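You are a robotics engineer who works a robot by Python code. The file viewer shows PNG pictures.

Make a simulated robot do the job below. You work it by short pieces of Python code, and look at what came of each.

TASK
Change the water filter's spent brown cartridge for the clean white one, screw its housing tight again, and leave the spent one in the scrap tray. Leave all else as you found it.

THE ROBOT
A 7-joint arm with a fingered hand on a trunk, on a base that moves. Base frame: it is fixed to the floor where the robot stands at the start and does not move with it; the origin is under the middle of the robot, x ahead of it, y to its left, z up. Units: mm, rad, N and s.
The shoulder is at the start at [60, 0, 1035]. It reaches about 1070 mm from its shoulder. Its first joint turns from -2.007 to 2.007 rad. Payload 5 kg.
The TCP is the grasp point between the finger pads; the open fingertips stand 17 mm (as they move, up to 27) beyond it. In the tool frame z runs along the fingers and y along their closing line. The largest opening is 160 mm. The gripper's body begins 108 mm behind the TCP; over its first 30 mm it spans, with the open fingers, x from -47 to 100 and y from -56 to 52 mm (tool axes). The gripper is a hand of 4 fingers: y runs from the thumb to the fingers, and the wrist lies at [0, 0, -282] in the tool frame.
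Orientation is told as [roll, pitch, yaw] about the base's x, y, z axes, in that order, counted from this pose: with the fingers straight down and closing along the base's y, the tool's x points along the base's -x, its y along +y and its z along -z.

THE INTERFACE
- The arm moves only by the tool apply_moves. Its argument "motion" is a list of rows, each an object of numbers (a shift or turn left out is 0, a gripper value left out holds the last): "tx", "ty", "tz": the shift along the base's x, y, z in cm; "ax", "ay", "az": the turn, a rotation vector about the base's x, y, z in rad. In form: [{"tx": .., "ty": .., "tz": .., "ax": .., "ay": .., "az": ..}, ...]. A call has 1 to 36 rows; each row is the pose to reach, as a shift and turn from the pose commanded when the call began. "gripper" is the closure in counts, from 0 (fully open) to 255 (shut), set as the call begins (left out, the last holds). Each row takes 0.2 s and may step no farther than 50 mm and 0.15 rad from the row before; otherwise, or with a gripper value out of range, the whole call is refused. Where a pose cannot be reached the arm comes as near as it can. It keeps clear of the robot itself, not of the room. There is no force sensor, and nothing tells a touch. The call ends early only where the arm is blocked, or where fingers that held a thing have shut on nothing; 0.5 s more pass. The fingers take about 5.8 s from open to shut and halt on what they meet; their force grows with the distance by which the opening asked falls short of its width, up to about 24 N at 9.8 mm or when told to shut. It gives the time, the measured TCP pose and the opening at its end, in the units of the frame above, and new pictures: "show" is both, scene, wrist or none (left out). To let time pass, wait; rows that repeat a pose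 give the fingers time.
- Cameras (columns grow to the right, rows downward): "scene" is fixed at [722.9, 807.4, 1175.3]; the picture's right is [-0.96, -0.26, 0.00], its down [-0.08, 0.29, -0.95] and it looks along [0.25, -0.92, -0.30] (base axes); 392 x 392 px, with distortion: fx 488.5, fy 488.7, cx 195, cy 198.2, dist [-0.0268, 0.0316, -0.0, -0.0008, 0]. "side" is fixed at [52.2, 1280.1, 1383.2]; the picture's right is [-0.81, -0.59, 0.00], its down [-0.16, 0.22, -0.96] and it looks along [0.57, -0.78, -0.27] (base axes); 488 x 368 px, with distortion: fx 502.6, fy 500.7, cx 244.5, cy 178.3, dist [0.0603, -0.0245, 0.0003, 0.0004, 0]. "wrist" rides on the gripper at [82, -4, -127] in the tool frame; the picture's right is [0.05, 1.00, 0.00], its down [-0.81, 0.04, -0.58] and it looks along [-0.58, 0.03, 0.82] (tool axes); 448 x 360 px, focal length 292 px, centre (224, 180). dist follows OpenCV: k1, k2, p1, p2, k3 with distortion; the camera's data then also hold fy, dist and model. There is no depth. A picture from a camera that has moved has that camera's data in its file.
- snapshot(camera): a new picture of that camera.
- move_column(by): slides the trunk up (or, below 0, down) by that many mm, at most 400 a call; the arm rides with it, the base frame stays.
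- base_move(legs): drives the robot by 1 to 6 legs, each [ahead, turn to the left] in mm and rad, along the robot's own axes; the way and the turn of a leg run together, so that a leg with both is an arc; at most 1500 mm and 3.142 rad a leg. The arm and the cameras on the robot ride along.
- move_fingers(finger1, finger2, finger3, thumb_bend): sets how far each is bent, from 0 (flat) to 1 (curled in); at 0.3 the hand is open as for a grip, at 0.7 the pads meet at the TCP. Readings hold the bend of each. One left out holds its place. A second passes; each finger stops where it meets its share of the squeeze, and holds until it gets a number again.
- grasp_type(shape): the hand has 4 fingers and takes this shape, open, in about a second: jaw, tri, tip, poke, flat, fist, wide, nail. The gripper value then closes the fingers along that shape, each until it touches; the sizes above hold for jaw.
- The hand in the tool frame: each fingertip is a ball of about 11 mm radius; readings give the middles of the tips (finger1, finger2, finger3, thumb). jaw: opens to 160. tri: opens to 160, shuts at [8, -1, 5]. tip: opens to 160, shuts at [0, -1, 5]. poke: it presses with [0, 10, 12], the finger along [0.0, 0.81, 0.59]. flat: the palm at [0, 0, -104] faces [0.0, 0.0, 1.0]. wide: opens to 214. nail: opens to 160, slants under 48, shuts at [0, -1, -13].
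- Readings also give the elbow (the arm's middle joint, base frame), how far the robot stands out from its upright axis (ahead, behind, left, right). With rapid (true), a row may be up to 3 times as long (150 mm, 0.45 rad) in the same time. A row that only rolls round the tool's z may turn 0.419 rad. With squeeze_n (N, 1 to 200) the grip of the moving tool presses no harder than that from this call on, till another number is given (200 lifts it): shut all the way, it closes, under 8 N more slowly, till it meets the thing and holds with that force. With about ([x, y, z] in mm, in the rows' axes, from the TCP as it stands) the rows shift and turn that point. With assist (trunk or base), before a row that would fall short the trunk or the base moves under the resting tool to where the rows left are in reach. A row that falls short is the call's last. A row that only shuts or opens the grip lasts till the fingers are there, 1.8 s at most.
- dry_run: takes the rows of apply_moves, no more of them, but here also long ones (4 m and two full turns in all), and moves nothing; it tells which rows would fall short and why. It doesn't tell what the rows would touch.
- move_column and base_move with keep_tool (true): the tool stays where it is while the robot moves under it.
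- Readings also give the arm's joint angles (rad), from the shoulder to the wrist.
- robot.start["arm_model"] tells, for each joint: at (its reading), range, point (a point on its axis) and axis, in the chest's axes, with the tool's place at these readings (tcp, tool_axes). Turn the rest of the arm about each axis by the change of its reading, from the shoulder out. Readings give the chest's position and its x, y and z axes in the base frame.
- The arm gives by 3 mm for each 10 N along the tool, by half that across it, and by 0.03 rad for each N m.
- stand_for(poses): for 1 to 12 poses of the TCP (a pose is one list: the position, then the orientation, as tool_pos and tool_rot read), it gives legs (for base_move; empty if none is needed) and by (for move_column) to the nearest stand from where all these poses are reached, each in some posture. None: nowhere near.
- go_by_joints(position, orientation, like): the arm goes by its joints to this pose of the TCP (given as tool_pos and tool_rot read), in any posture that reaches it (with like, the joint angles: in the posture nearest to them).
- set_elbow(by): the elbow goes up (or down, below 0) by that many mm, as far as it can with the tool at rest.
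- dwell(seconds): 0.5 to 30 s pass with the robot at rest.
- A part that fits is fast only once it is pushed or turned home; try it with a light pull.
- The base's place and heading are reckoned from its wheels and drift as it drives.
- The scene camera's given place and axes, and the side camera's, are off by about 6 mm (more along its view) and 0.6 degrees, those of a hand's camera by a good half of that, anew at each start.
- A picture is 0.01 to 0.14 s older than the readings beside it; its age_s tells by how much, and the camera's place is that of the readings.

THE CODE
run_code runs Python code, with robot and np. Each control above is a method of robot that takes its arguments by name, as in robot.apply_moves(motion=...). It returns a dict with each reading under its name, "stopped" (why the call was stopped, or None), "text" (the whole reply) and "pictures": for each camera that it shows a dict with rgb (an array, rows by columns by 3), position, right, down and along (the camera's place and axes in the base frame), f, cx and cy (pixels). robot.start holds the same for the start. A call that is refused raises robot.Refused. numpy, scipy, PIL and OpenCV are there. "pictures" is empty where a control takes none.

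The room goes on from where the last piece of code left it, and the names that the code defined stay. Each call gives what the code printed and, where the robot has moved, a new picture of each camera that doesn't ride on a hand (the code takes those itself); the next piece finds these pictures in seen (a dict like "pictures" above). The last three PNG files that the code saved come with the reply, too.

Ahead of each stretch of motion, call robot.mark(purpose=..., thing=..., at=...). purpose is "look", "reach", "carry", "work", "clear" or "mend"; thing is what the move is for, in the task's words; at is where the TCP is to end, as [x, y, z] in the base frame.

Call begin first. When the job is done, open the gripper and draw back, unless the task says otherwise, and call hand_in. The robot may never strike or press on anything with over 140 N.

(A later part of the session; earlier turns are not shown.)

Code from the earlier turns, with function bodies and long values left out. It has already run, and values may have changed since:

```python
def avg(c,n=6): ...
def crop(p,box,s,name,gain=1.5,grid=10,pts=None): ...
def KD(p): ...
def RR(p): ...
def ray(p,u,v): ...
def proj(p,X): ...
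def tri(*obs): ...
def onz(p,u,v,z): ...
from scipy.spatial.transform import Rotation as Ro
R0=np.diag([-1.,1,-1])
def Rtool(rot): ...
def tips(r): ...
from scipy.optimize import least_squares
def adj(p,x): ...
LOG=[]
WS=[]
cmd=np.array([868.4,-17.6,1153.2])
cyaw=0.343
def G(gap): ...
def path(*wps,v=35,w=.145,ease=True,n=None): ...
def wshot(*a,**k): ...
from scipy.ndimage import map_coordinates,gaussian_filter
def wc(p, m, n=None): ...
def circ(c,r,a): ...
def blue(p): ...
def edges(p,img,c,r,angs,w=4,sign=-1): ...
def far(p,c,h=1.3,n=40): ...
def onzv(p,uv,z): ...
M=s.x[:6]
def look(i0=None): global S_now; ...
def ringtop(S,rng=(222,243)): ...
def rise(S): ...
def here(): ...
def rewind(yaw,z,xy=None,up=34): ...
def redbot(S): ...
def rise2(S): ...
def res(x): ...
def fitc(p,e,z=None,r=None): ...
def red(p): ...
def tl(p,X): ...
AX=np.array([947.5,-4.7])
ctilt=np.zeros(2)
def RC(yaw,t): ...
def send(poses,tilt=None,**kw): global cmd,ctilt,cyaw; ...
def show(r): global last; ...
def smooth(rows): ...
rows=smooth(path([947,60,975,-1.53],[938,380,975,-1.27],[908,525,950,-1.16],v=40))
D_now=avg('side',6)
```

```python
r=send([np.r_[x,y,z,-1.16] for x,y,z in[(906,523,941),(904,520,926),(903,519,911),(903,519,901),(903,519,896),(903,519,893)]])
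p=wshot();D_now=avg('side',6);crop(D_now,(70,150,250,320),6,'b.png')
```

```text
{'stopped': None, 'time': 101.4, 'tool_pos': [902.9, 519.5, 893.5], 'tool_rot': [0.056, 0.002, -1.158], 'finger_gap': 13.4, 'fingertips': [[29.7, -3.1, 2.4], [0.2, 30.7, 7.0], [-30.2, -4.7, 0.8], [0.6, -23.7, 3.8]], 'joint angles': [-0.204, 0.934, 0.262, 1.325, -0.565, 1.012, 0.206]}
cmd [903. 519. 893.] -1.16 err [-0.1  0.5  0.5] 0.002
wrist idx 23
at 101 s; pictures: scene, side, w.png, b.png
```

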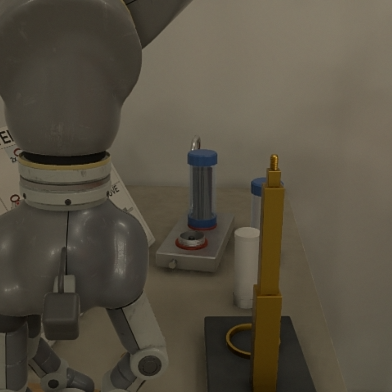

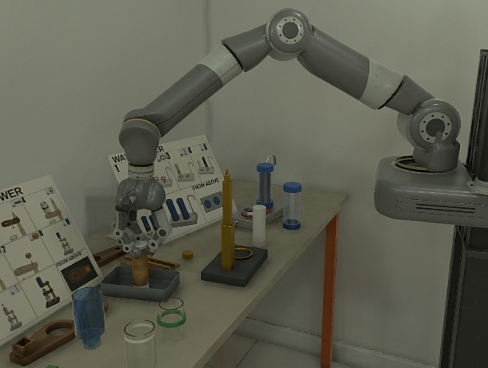

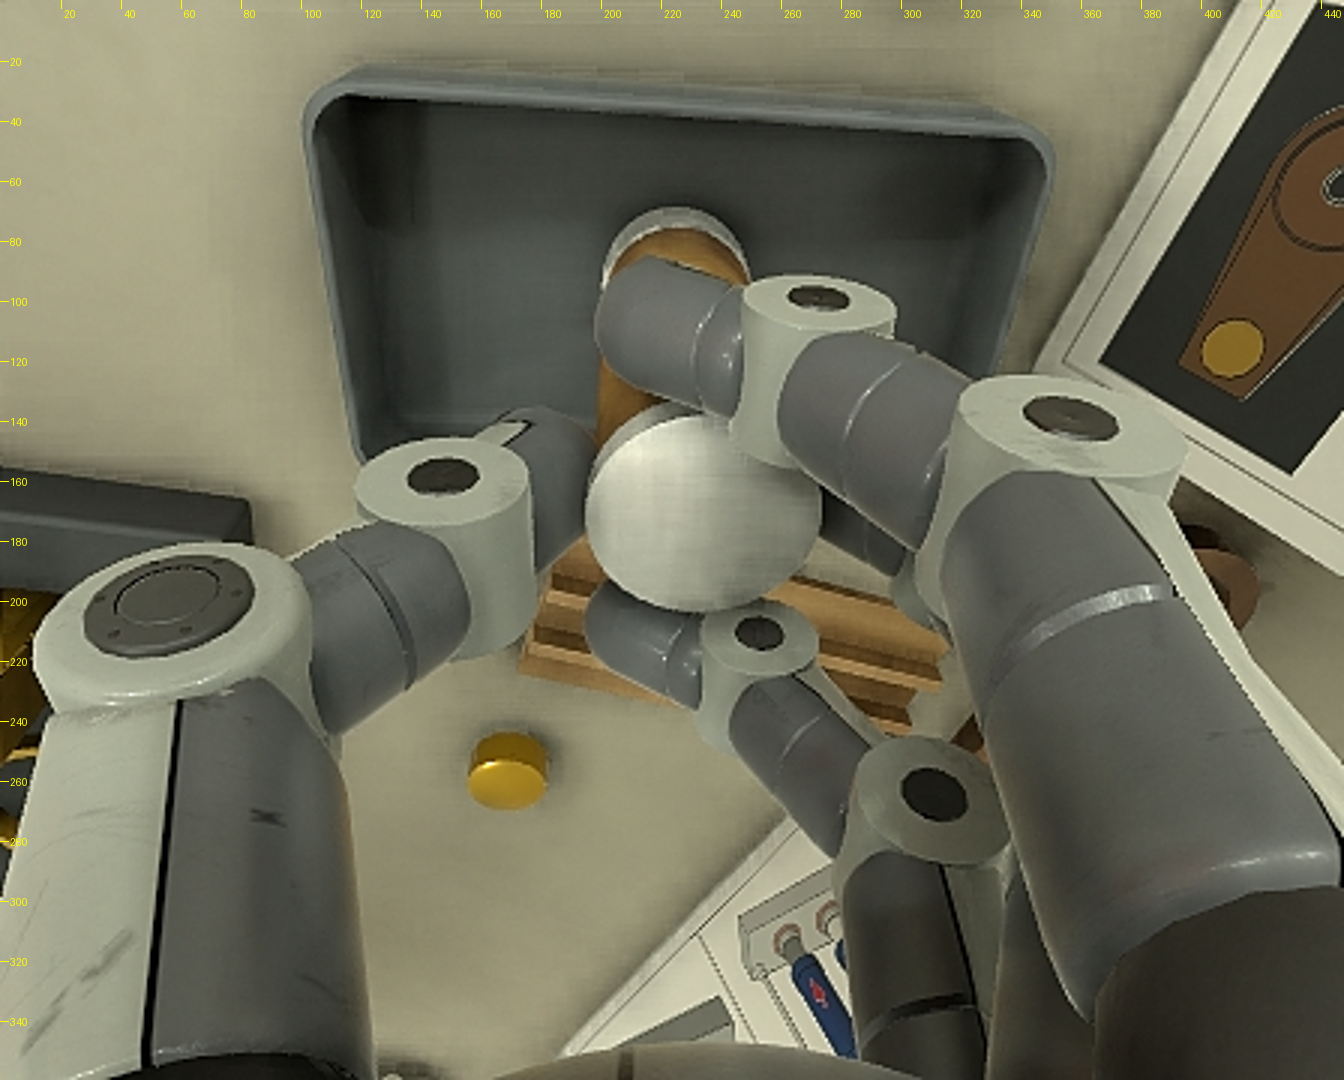

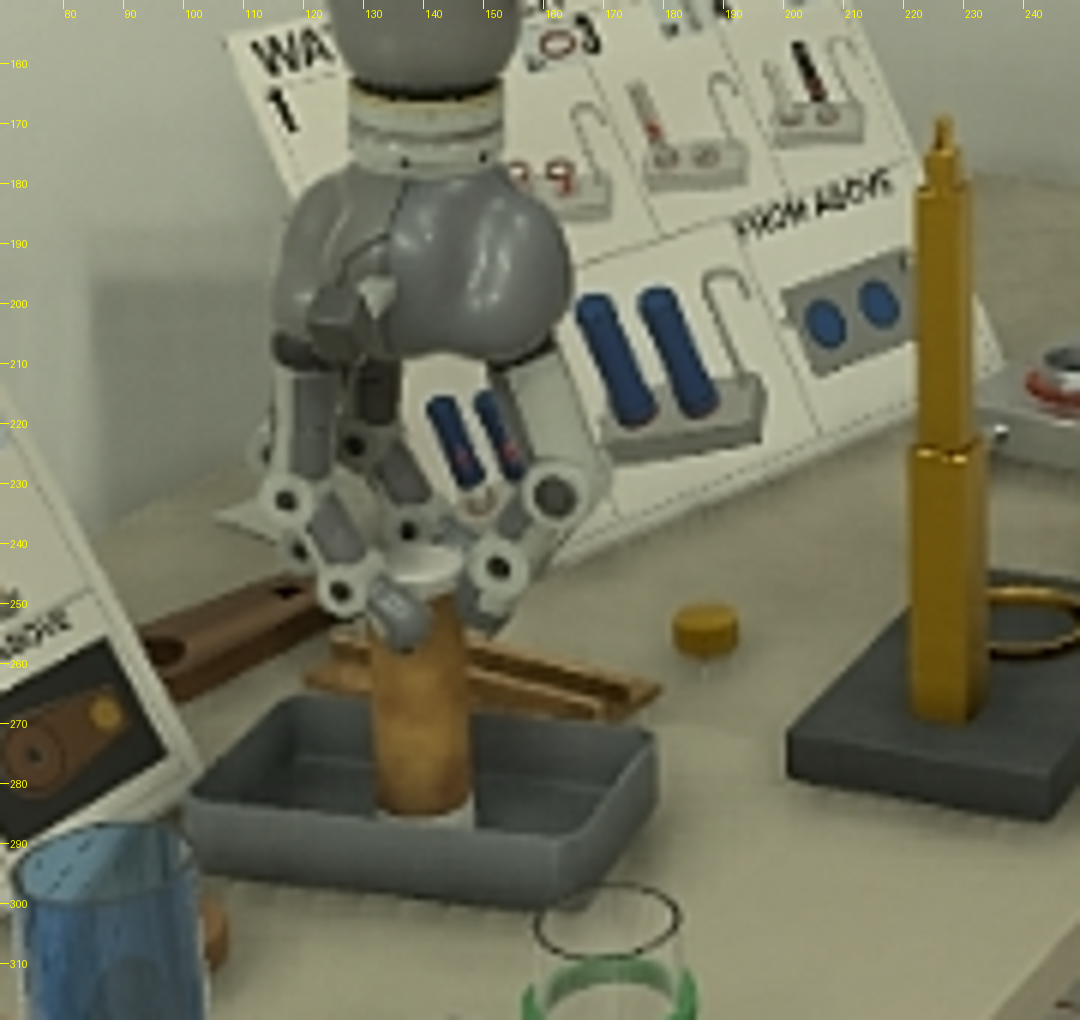

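```python
robot.mark(purpose='clear',thing='spent brown cartridge',at=[903,519,950])
r=send([here()],gripper=G(64))
p=wshot();D_now=avg('side',6);crop(D_now,(70,150,250,320),6,'b.png')
```

```text
{'stopped': None, 'time': 103.0, 'tool_pos': [903.3, 519.5, 892.2], 'tool_rot': [0.056, 0.002, -1.158], 'finger_gap': 65.4, 'fingertips': [[30.1, 42.5, 5.8], [-0.2, 44.1, 5.9], [-30.5, 41.7, 5.8], [-0.1, -44.9, 4.4]], 'joint angles': [-0.206, 0.935, 0.262, 1.325, -0.565, 1.009, 0.208]}
cmd [903. 519. 893.] -1.16 err [ 0.3  0.5 -0.8] 0.002
wrist idx 24
at 103 s; pictures: scene, side, w.png, b.png
```

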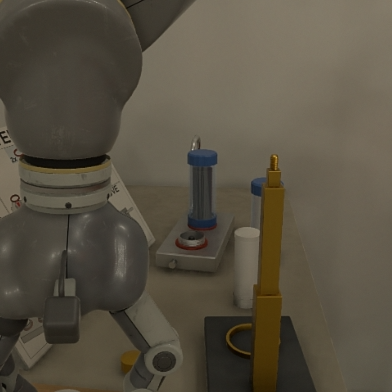

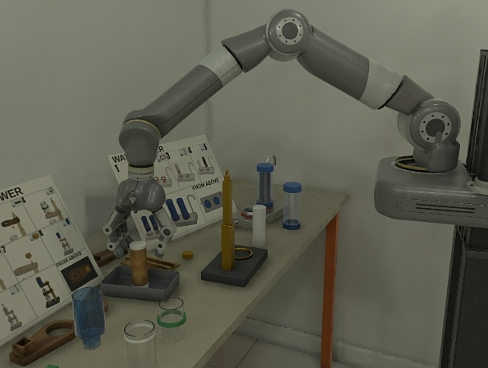

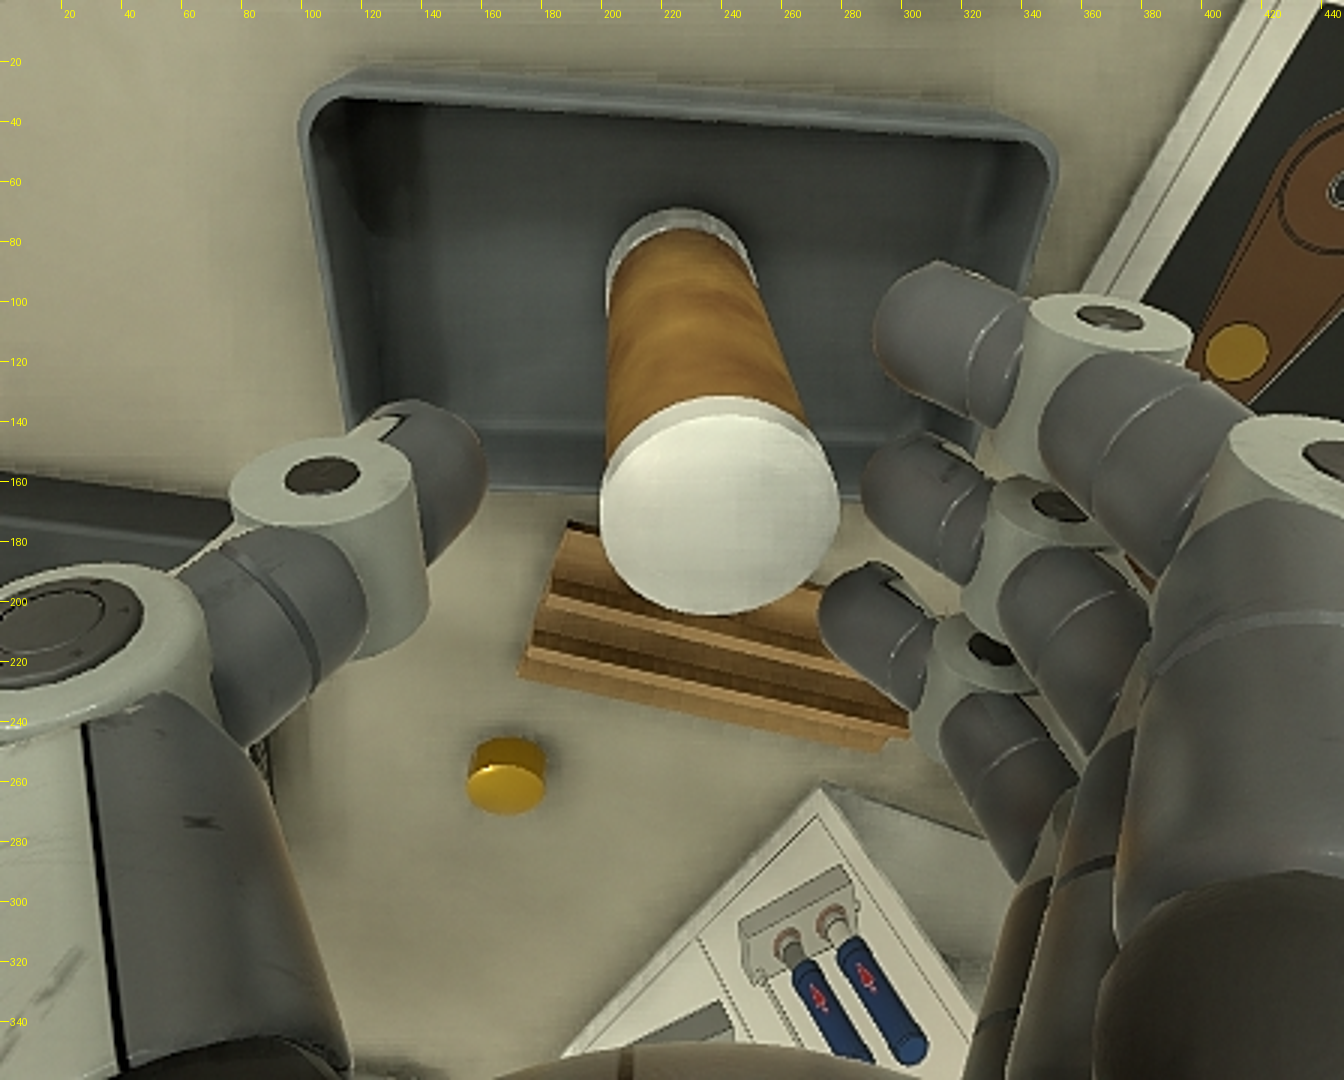

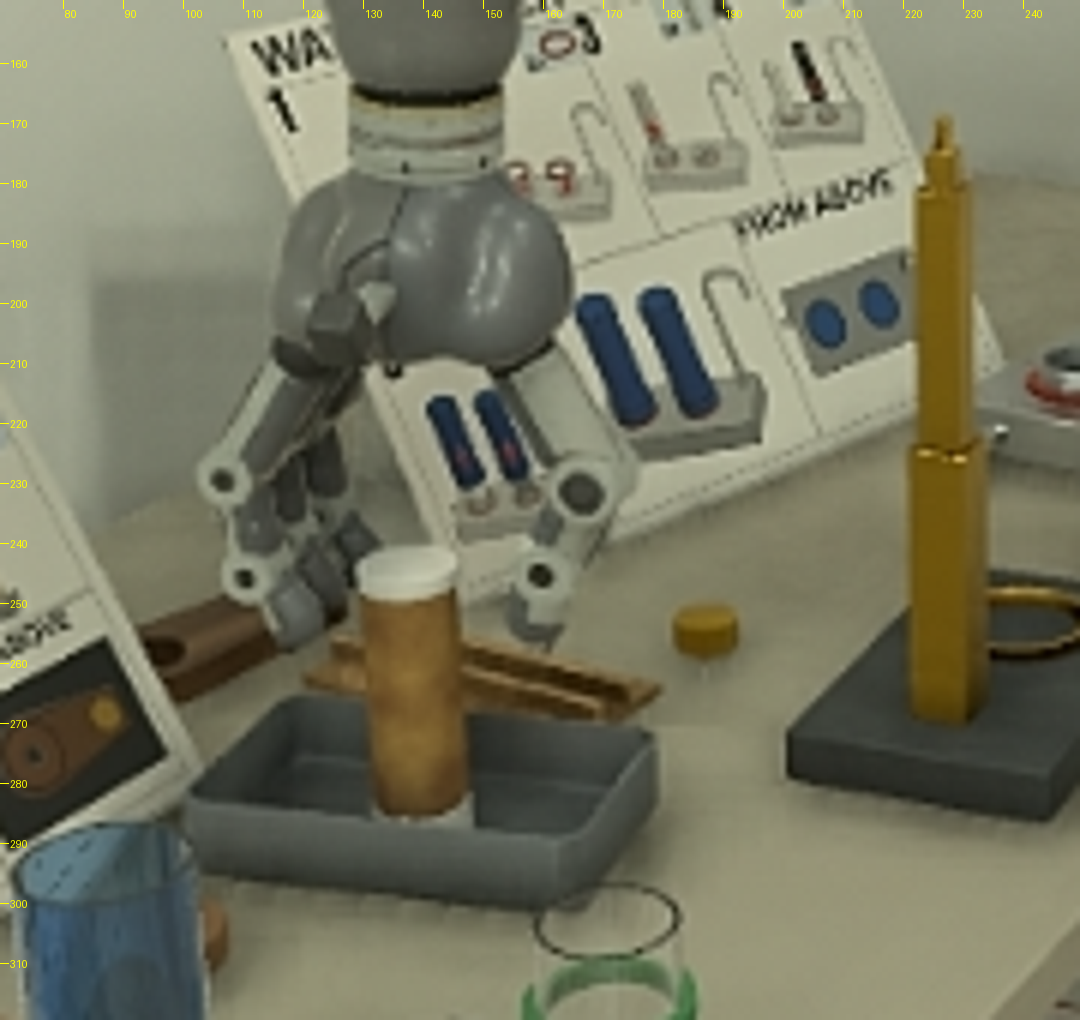

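```python
robot.mark(purpose='reach',thing='clean white cartridge',at=[826,124,890])
rows=smooth(path([903,519,935,-1.16],[915,500,985,-.9],[935,400,997,-.35],[910,230,995,.45],[840,135,975,1.0],[826.5,123,938,1.2],v=32,w=.14))
assert 'every row' in send(rows,tilt=[0,0],dry=True)
r=send(rows,tilt=[0,0])
p=wshot();S_now=avg('scene',6);p['S']=S_now;crop(S_now,(140,130,320,320),6,'a.png')
c=[826,123.6,900.5];e=edges(wc(p,M),p['rgb'][...,1],c,19.3,far(p,c,1.5));print('top',fitc(p,e,z=900.5),fitc(p,e,r=19.24))
for i in[20,21,24]:
    q=WS[i];Rt=Rtool(q['tr']);c=q['tp']+Rt@[0,5,-9];e=edges(wc(q,M),q['rgb'][...,1],c,19.3,far(q,c,1.2),sign=0,w=2.5);x,sd=fitc(q,e,r=19.24);print(i,x,sd,tl(q,x))
```

```text
every row is in reach
fingertips at the last pose, as now bent (base frame): [[776.0, 111.0, 931.0], [784.0, 140.0, 931.0], [798.0, 167.0, 931.0], [868.0, 107.0, 933.0]]
{'stopped': None, 'time': 107.4, 'tool_pos': [826.8, 123.0, 936.9], 'tool_rot': [0.0, -0.005, 1.206], 'finger_gap': 64.4, 'fingertips': [[30.1, 42.5, 5.8], [0.4, 42.5, 6.7], [-30.5, 41.7, 5.8], [-0.1, -44.9, 4.4]], 'joint angles': [0.901, 0.534, 0.752, 2.14, -0.787, 0.789, -2.388]}
cmd [826.5 123.  938. ] 1.2 err [ 0.3  0.  -1.1] 0.006
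wrist idx 25
top (array([825.03, 125.43,  19.25]), np.float64(0.09)) (array([825.01, 125.35, 900.64]), np.float64(0.09))
20 [951.57   4.22 939.55] 1.04 [  7.99   3.5  -16.76]
21 [954.16  -3.73 972.23] 0.61 [ 1.25  5.56 -9.83]
24 [912.62 518.7  896.58] 1.32 [-4.46  8.45 -3.92]
at 107 s; pictures: scene, side, w.png, a.png
```

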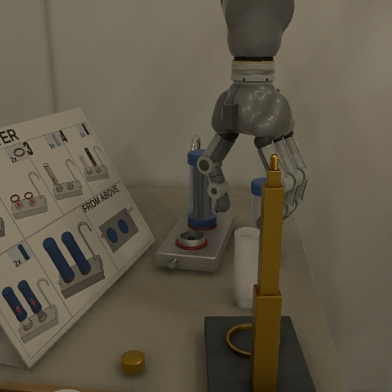

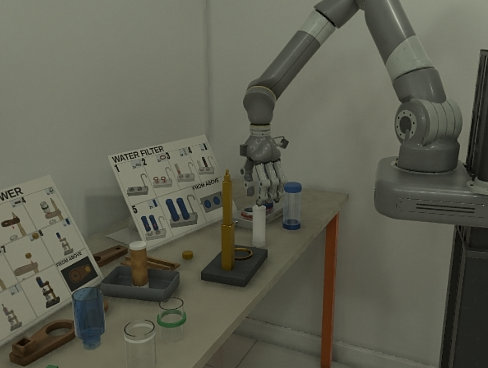

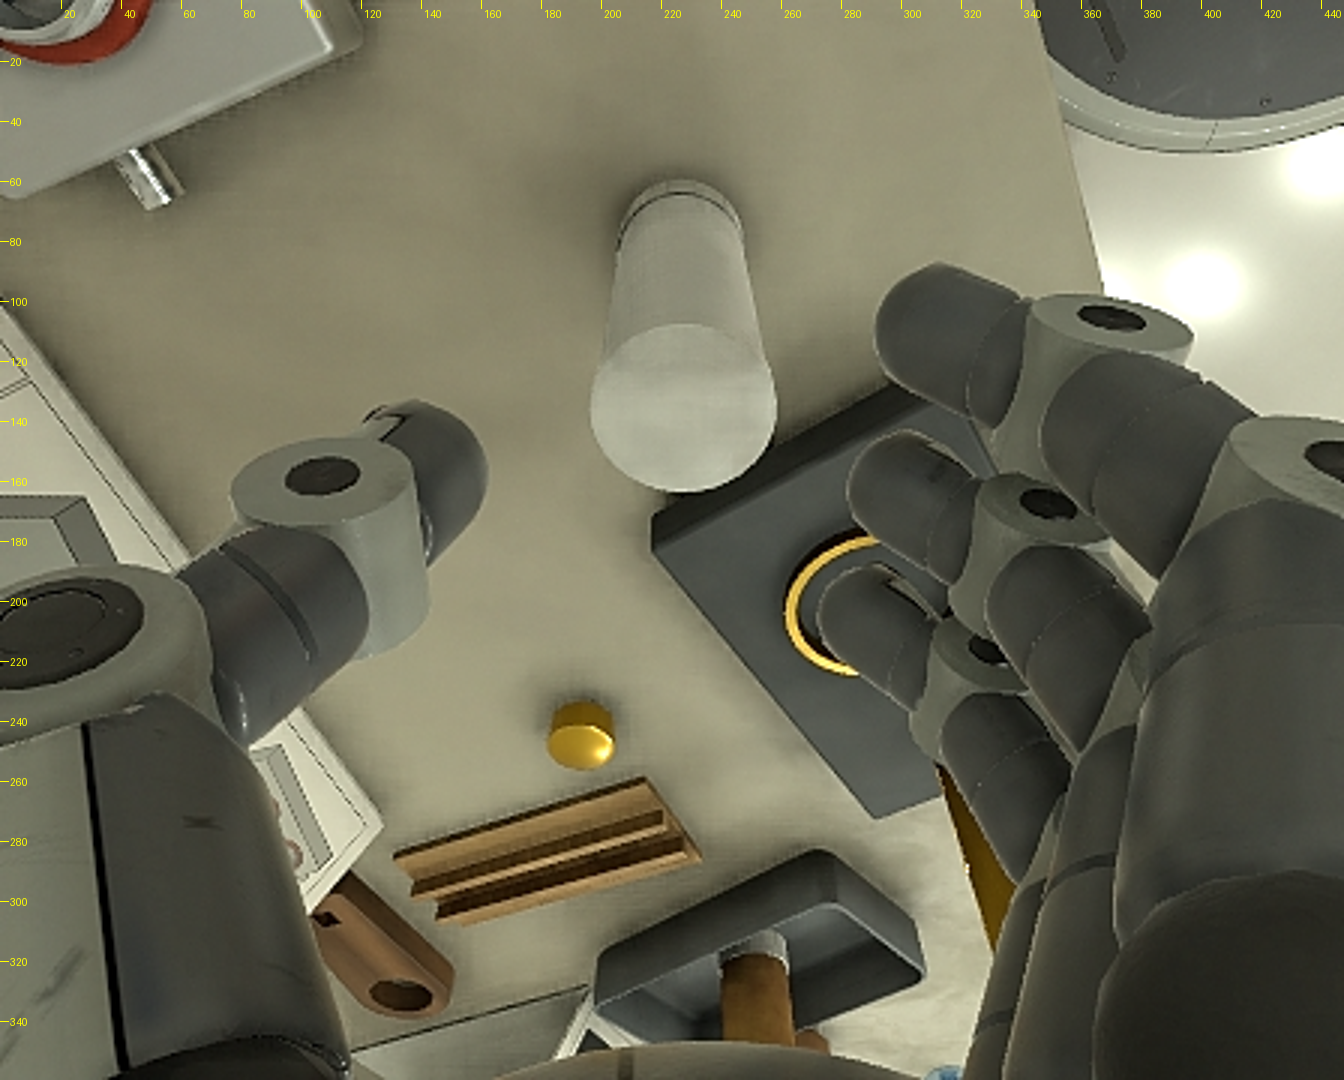

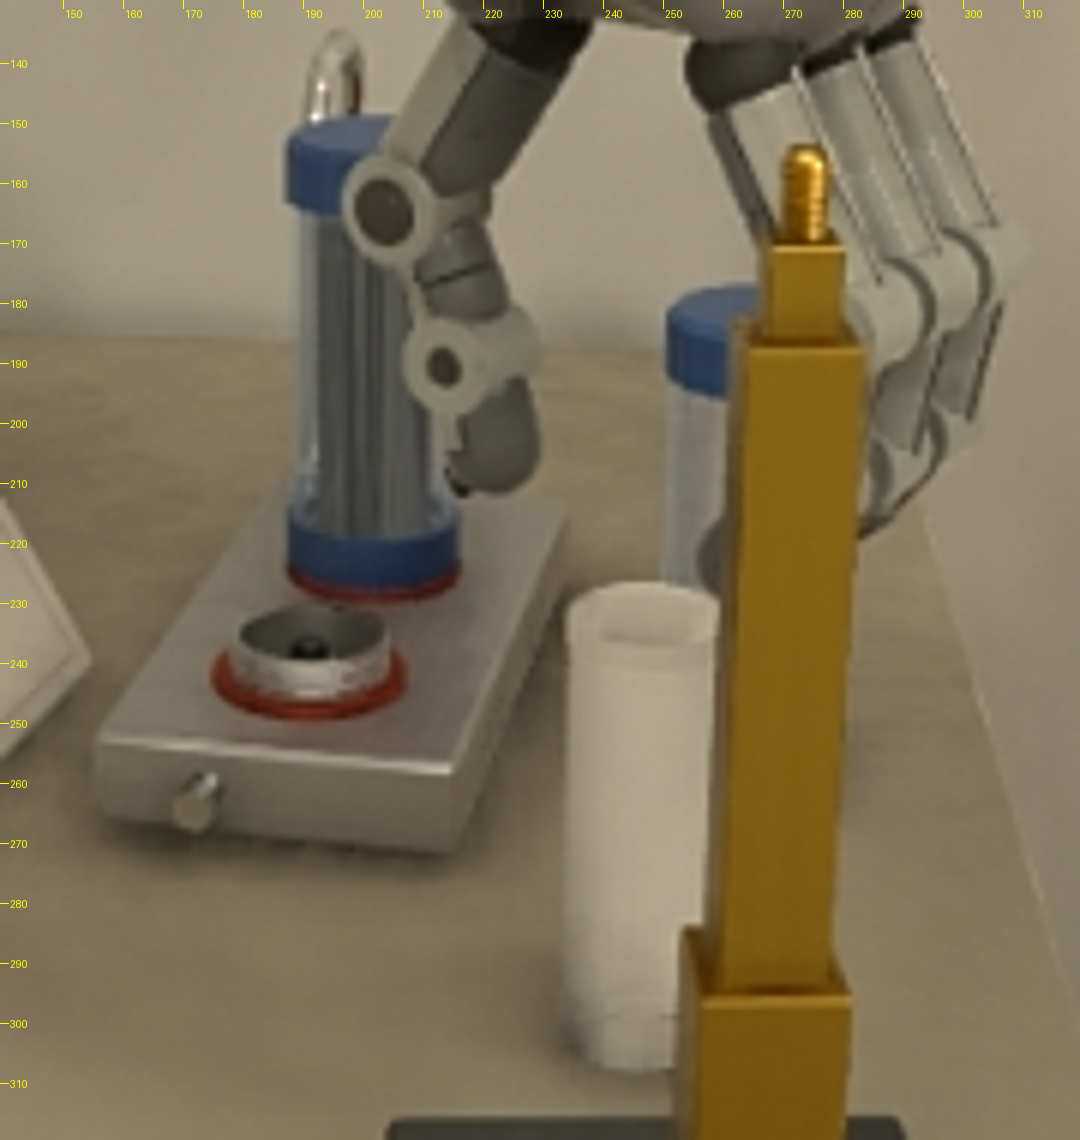

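```python
r=send([np.r_[824.7,126,z,1.2] for z in[929,912,897,889]],gripper=G(52))
r=send([here()],gripper=G(25))
p=wshot();S_now=avg('scene',6);p['S']=S_now;crop(S_now,(140,130,320,320),6,'a.png')
```

```text
{'stopped': None, 'time': 108.7, 'tool_pos': [824.9, 127.1, 888.0], 'tool_rot': [0.0, -0.003, 1.202], 'finger_gap': 52.0, 'fingertips': [[29.7, 37.2, 6.0], [0.0, 37.1, 6.2], [-30.3, 36.9, 6.8], [0.0, -38.6, 4.3]], 'joint angles': [0.81, 0.627, 0.653, 2.145, -0.867, 0.681, -2.257]}
cmd [824.7 126.  889. ] 1.2 err [ 0.2  1.1 -1. ] 0.002
{'stopped': None, 'time': 110.0, 'tool_pos': [826.1, 125.6, 888.7], 'tool_rot': [0.0, -0.003, 1.202], 'finger_gap': 29.2, 'fingertips': [[30.0, 15.6, 2.8], [-0.2, 32.5, 7.2], [-29.3, 14.9, 2.7], [0.2, -23.2, 2.1]], 'joint angles': [0.81, 0.625, 0.654, 2.145, -0.866, 0.682, -2.257]}
cmd [824.7 126.  889. ] 1.2 err [ 1.4 -0.4 -0.3] 0.002
wrist idx 26
at 110 s; pictures: scene, side, w.png, a.png
```

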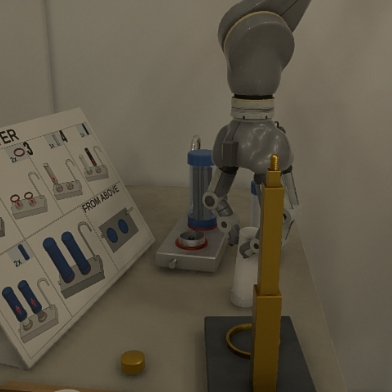

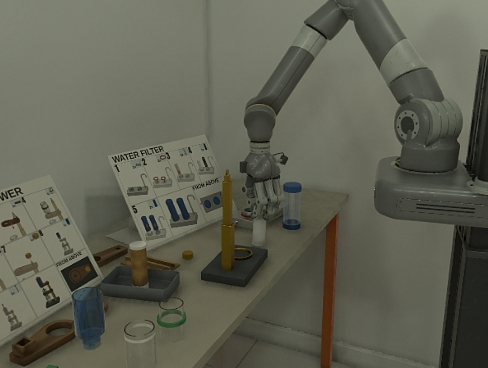

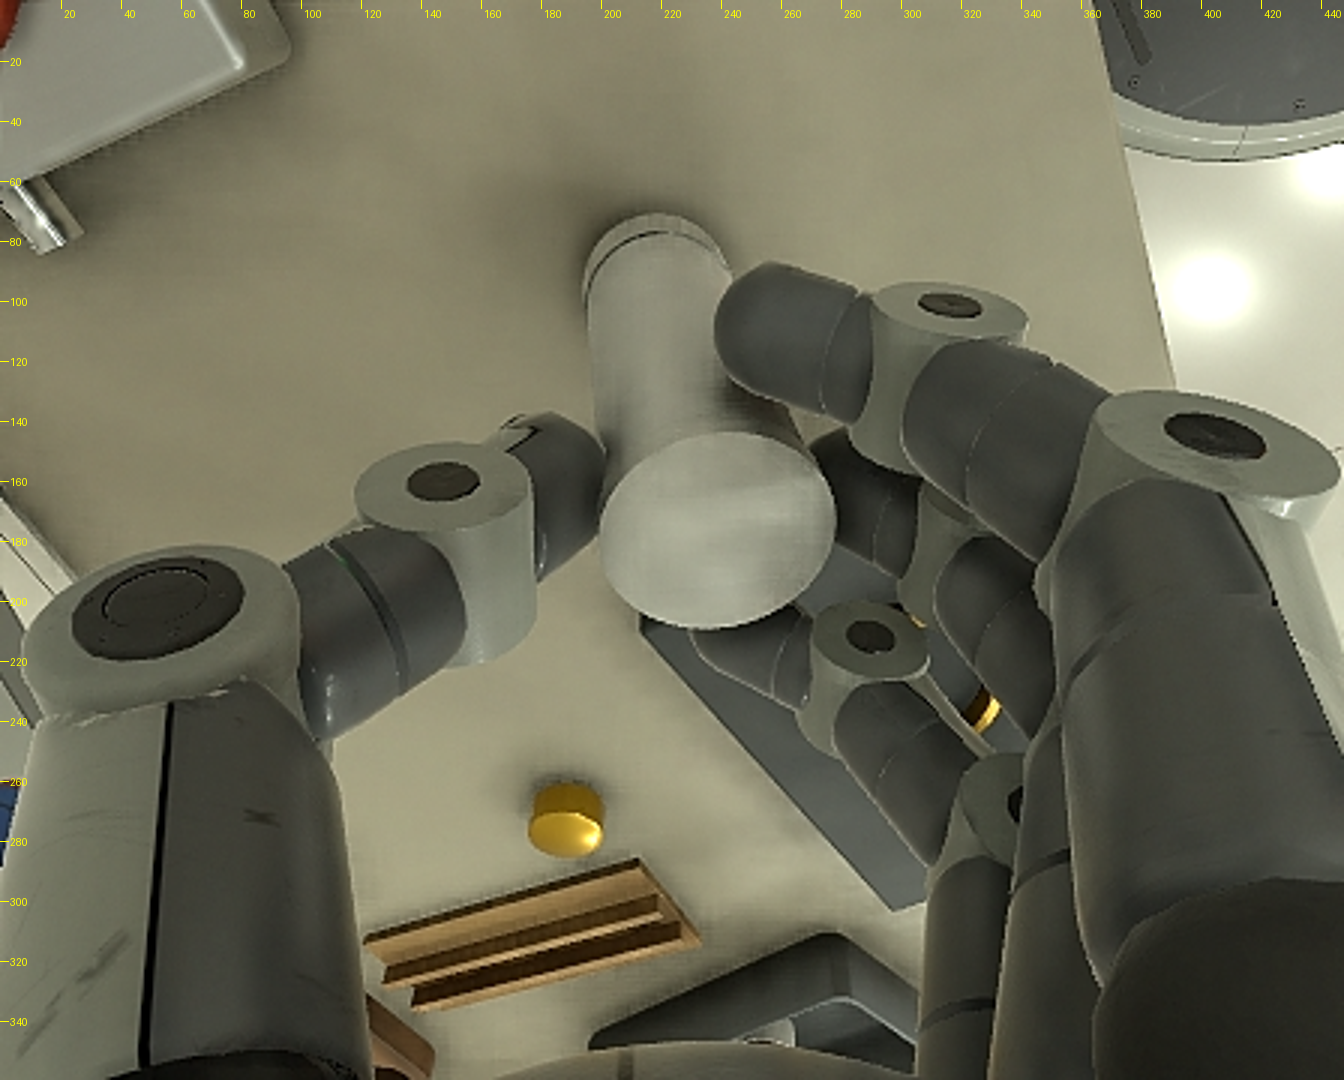

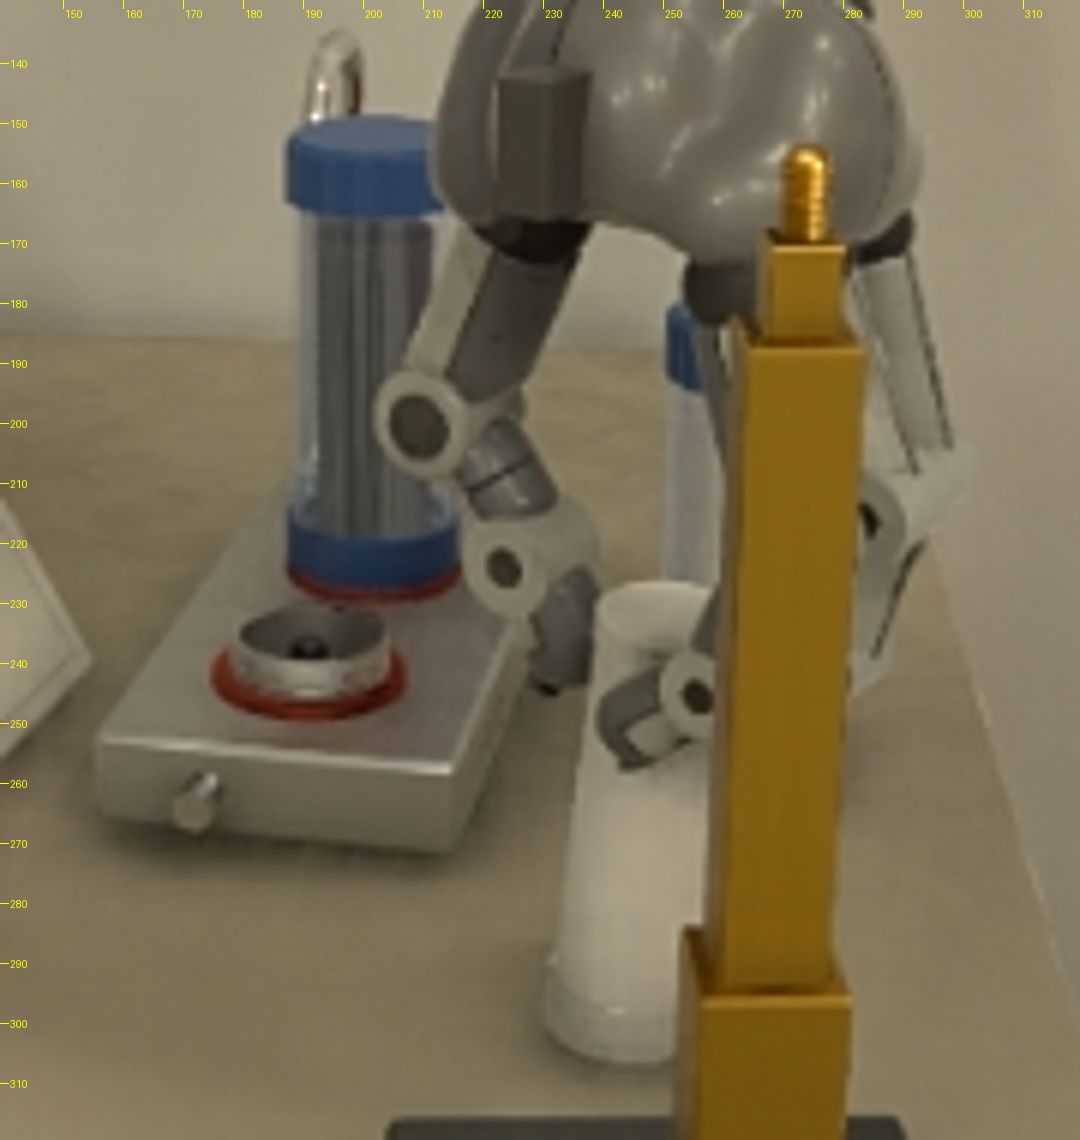

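```python
def toolcam(p):
    C=wc(p,M);Rt=Rtool(p['tr']);q=dict(C);q['position']=Rt.T@(C['position']-p['tp'])
    for k in['right','down','along']:q[k]=Rt.T@C[k]
    return q
TC=[toolcam(p) for p in WS];print(np.std([t['position'] for t in TC],0),np.std([t['along'] for t in TC],0))
TCm=dict(TC[0])
for k in['position','right','down','along']:TCm[k]=np.mean([t[k] for t in TC],0)
print(TCm['position'])
def cpts(x,parts):
    R=Ro.from_rotvec([x[3],x[4],0]).as_matrix();out=[]
    for d,r_,a in parts: out.append(x[:3]+np.c_[r_*np.cos(a),r_*np.sin(a),np.full(len(a),d)]@R.T)
    return np.vstack(out)
def fitcyl(p,x0,parts,ws=(4,2.5,1.5),cam=None):
    cam=cam or TCm;x=np.array(x0,float);img=p['rgb']
    for w in ws:
        uv=proj(cam,cpts(x,parts));tg=proj(cam,cpts(x,[(d,r_,a+.01) for d,r_,a in parts]))-uv;n=np.c_[tg[:,1],-tg[:,0]];n/=np.linalg.norm(n,axis=1)[:,None]
        t=np.linspace(-w,w,41);Q=uv[:,None]+n[:,None]*t[None,:,None]
        g=sum(np.gradient(map_coordinates(img[...,c],[Q[...,1],Q[...,0]],order=3),axis=1)**2 for c in range(3))
        e=uv+n*t[np.argmax(g,1)][:,None]
        s=least_squares(lambda y:((proj(cam,cpts(y,parts))-e)*n).sum(1),x,loss='soft_l1',f_scale=.3,x_scale=[1,1,1,.01,.01]);x=s.x
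    return x,e,np.median(abs(s.fun))
CP=[(0,19.24,np.linspace(1.5,2*np.pi-1.5,40)),(120,19.24,np.linspace(-1.2,1.1,25))]
x,e,sd=fitcyl(WS[26],[0,6.5,-13,.1,0],CP);print(x,sd,'bottom',cpts(x,[(120,0,np.zeros(1))]))
crop(WS[26],(170,60,300,220),7,'a.png',pts=proj(TCm,cpts(x,CP)));xw=x
for i,x0 in[(21,[0,5.5,-9,.055,0]),(24,[0,6.5,-10,.055,0]),(25,[-1.5,2.5,36,0,0])]:
    x,e,sd=fitcyl(WS[i],x0,CP);b=cpts(x,[(120,0,np.zeros(1))])[0];Rt=Rtool(WS[i]['tr']);print(i,x,sd,b,WS[i]['tp']+Rt@x[:3],WS[i]['tp']+Rt@b)
```

```text
[0.811 0.89  0.657] [0.001 0.001 0.001]
[  81.184   -3.353 -128.113]
[  1.072   7.591 -12.8     0.101  -0.009] 0.08063694774417988 bottom [[  0.019  -4.552 106.579]]
21 [  2.914   6.162 -10.576   0.066  -0.01 ] 0.20679052312494928 [  1.74   -1.713 109.16 ] [954.763  -2.066 972.97 ] [946.887  -3.478 853.237]
24 [  2.999   7.799 -11.352   0.052  -0.015] 0.10590810636080109 [  1.255   1.598 108.475] [908.657 525.095 903.977] [909.732 523.924 783.987]
25 [-0.916  2.453 34.825 -0.018 -0.035] 0.1650371933339891 [ -5.16    4.661 154.73 ] [824.898 124.893 902.08 ] [824.562 130.206 782.198]
at 110 s; pictures: a.png
```

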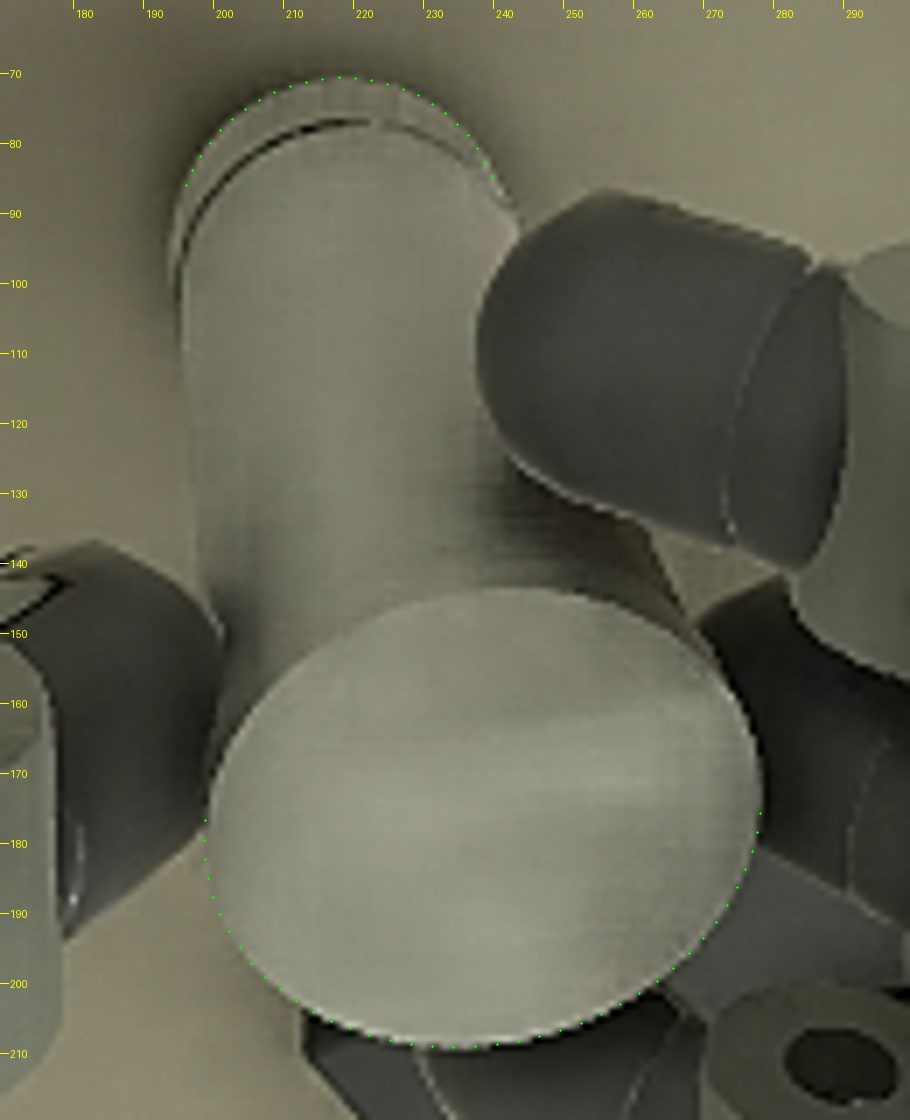

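```python
SK=np.array([947.3,-3.6])
tilt=0.101*np.array([np.cos(1.2),np.sin(1.2)])
off=RC(1.2,tilt).as_matrix()@R0@np.array([0,-4.55,106.6]);print(off)
tg=np.r_[SK,838]-off-np.array([.5,.6,-.8]);print(tg)
robot.mark(purpose='carry',thing='clean white cartridge to the socket',at=[float(tg[0]),float(tg[1]),919])
rows=smooth(path([824.7,126,925,1.2],[850,100,965,1.2],[tg[0]-15,tg[1]+15,968,1.2],[tg[0],tg[1],958,1.2],[*tg,1.2],v=25))
assert 'every row' in send(rows,tilt=tilt,dry=True)
r=send(rows,tilt=tilt)
p=look()
x,e,sd=fitcyl(p,xw,CP);print(x,sd,'bottom',cpts(x,[(120,0,np.zeros(1))]))
crop(p,(170,30,300,220),6,'b.png',pts=proj(TCm,cpts(x,CP)))
```

```text
[  -5.799    2.254 -106.516]
[952.599  -6.454 945.316]
every row is in reach
fingertips at the last pose, as now bent (base frame): [[926.0, -28.0, 943.0], [922.0, 6.0, 940.0], [949.0, 27.0, 942.0], [974.0, -14.0, 940.0]]
{'stopped': None, 'time': 112.9, 'tool_pos': [952.7, -5.1, 942.4], 'tool_rot': [0.101, 0.003, 1.204], 'finger_gap': 28.7, 'fingertips': [[30.3, 21.4, 5.0], [-0.2, 28.9, 7.5], [-29.8, 20.6, 5.1], [-0.2, -26.8, 4.4]], 'joint angles': [0.967, 0.819, 0.672, 1.59, -0.862, 1.211, -2.894]}
cmd [952.599  -6.454 945.316] 1.2 err [ 0.101  1.354 -2.916] 0.004
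wrist idx 27
[  4.156   5.232 -14.382   0.095  -0.017] 0.5453385990970261 bottom [[  2.124  -6.114 105.064]]
at 113 s; pictures: scene, side, w.png, a.png, b.png
```

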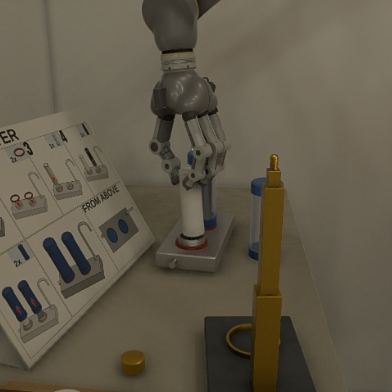

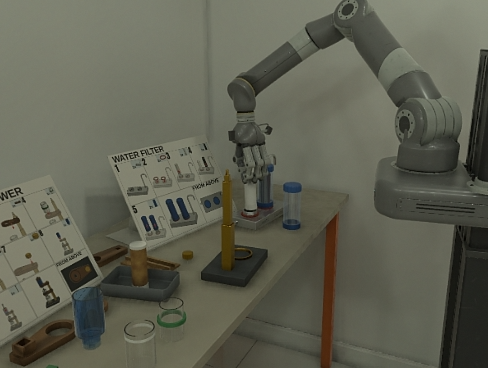

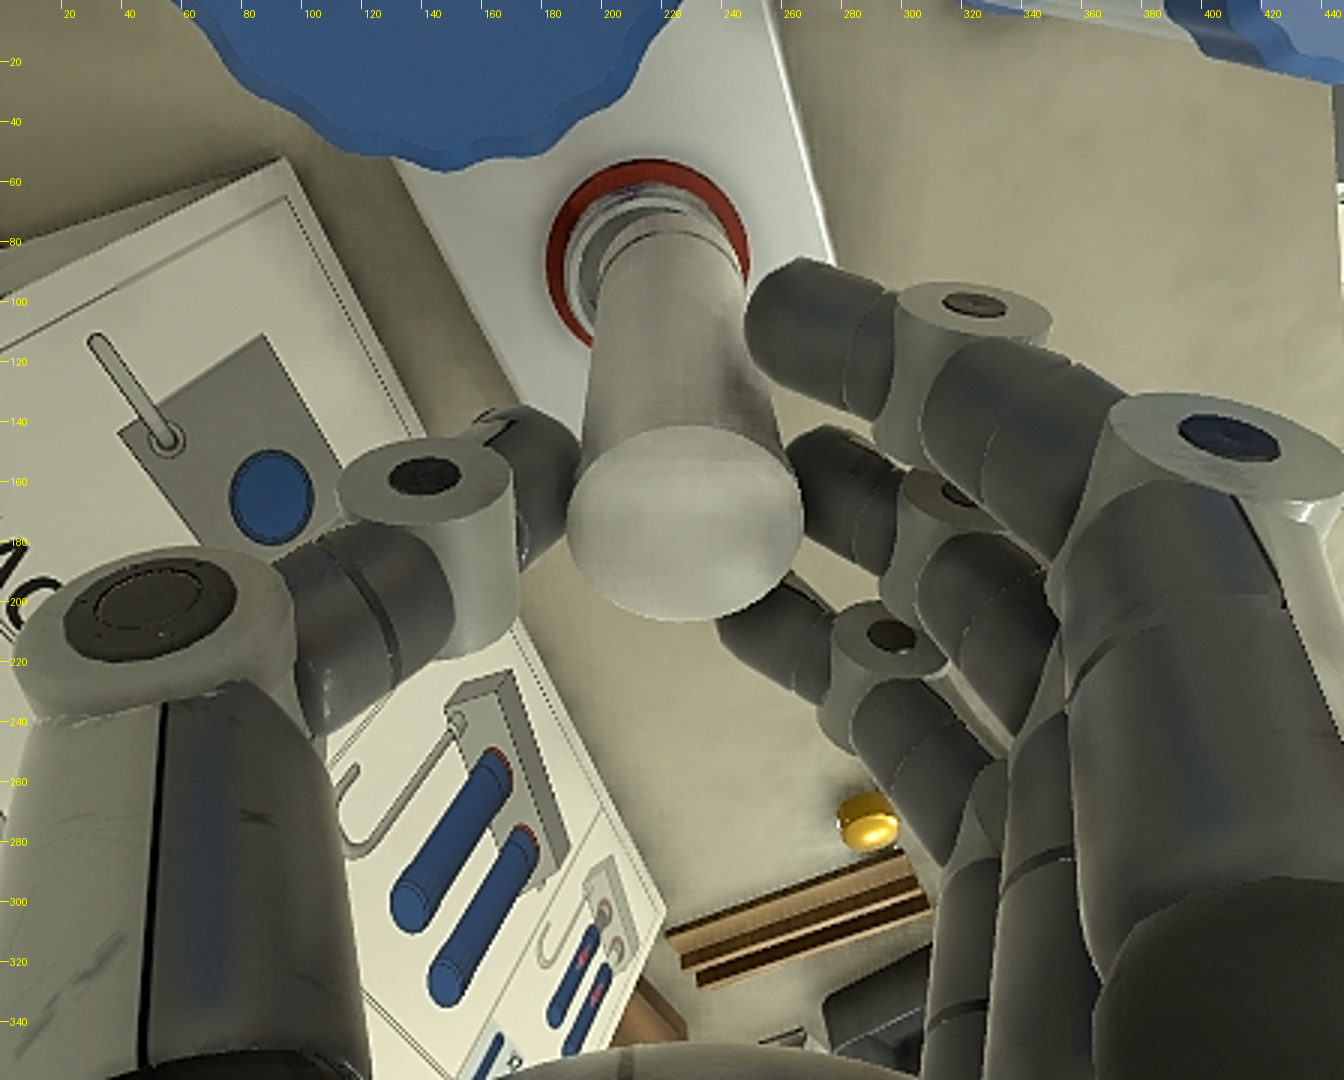

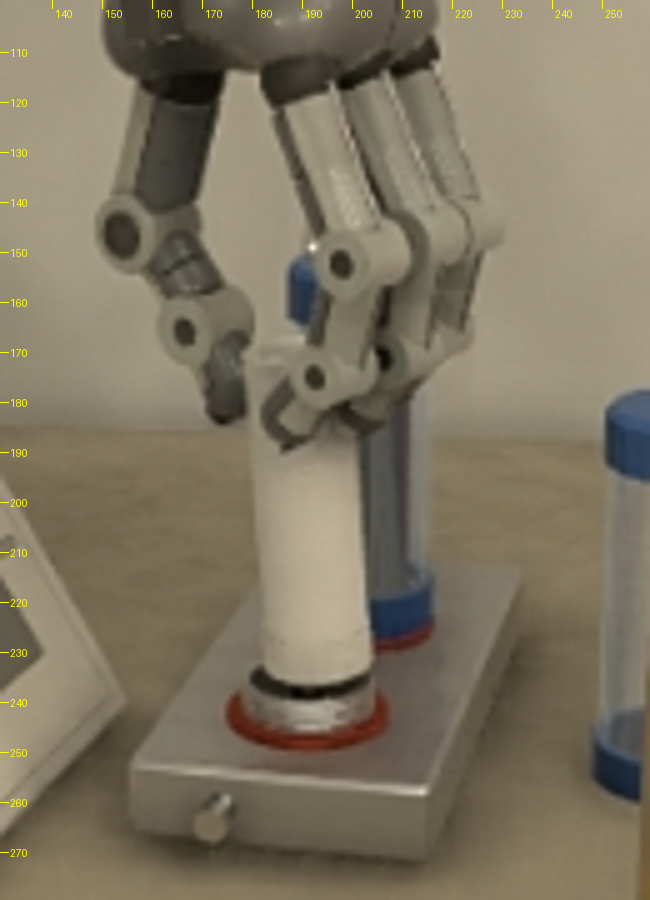

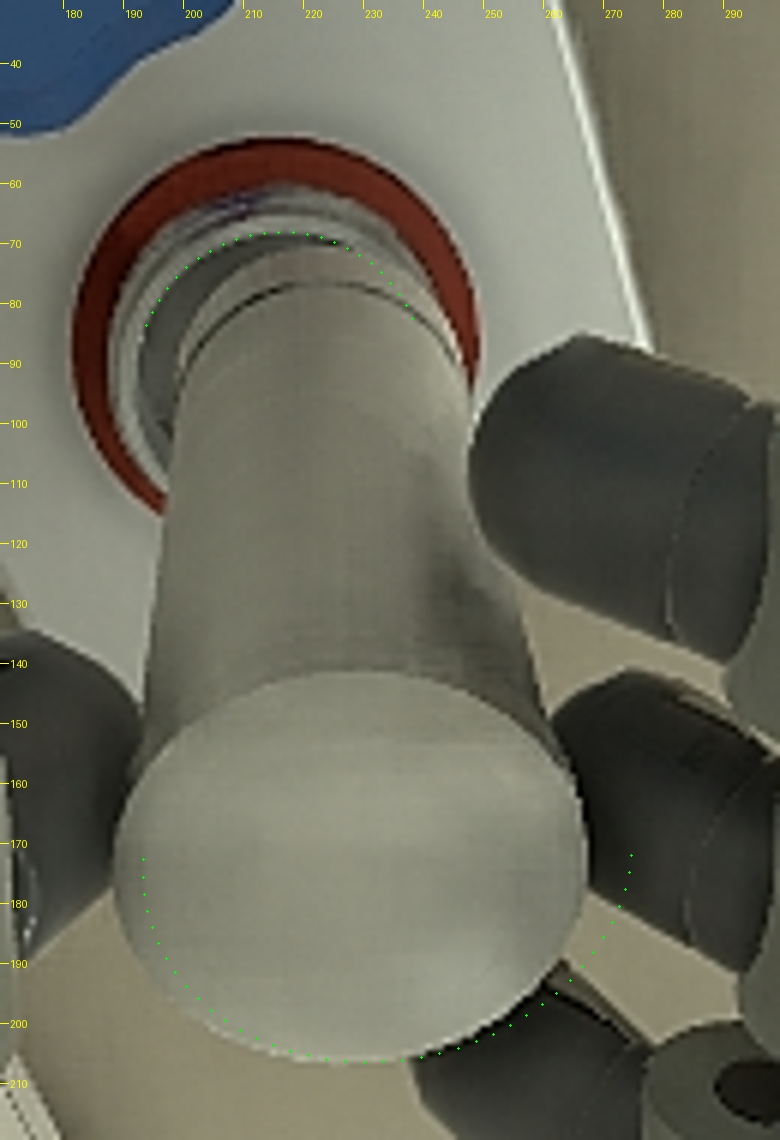

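```python
p=WS[27]
CP2=[(0,19.24,np.linspace(1.5,2*np.pi-1.5,40)),(120,19.24,np.linspace(-1.2,.1,20))]
x,e,sd=fitcyl(p,[1,2.3,-11.5,.02,-.01],CP2,ws=(2,1.5,1));xw=x;bt=cpts(x,[(120,0,np.zeros(1))])[0];print(x,sd,'bottom',bt)
Rt=Rtool(p['tr']);print('world top,bottom',p['tp']+Rt@x[:3],p['tp']+Rt@bt)
def wcam(p):
    Rt=Rtool(p['tr']);q=dict(p);q['position']=p['tp']+Rt@TCm['position']
    for k in['right','down','along']:q[k]=Rt@TCm[k]
    return q
def ringfit(p,c=(947.3,-3.6),z=814,r=29.65,h=1.6,sign=1,w=2.5):
    C=wcam(p);c=[*c,z];e=edges(C,p['rgb'][...,1],c,r,far(C,c,h)+np.pi,sign=sign,w=w);X=onzv(C,e,z)
    s=least_squares(lambda x:np.hypot(X[:,0]-x[0],X[:,1]-x[1])-x[2],[c[0],c[1],r],loss='soft_l1',f_scale=.3);return s.x,e
for i in[19,20,21,27]:print(i,'ring',ringfit(WS[i])[0],'rim',ringfit(WS[i],z=826,r=20.3,h=1.1,w=1.2)[0])
crop(p,(170,30,300,220),6,'b.png',pts=np.vstack([proj(TCm,cpts(x,CP)),ringfit(p)[1],ringfit(p,z=826,r=20.3,h=1.1,w=1.2)[1]]))
```

```text
[  0.941   2.398 -11.25    0.026  -0.007] 0.16505556767022805 bottom [  0.102  -0.69  108.707]
world top,bottom [951.206  -5.497 953.838] [942.956  -1.814 834.178]
19 ring [948.195  -1.93   29.51 ] rim [947.236  -5.55   21.381]
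20 ring [948.241  -3.686  29.691] rim [947.165  -2.533  18.937]
21 ring [947.891  -4.096  29.66 ] rim [947.82   -4.395  20.748]
27 ring [947.844  -1.698  29.712] rim [946.564  -6.811  17.922]
at 113 s; pictures: b.png
```

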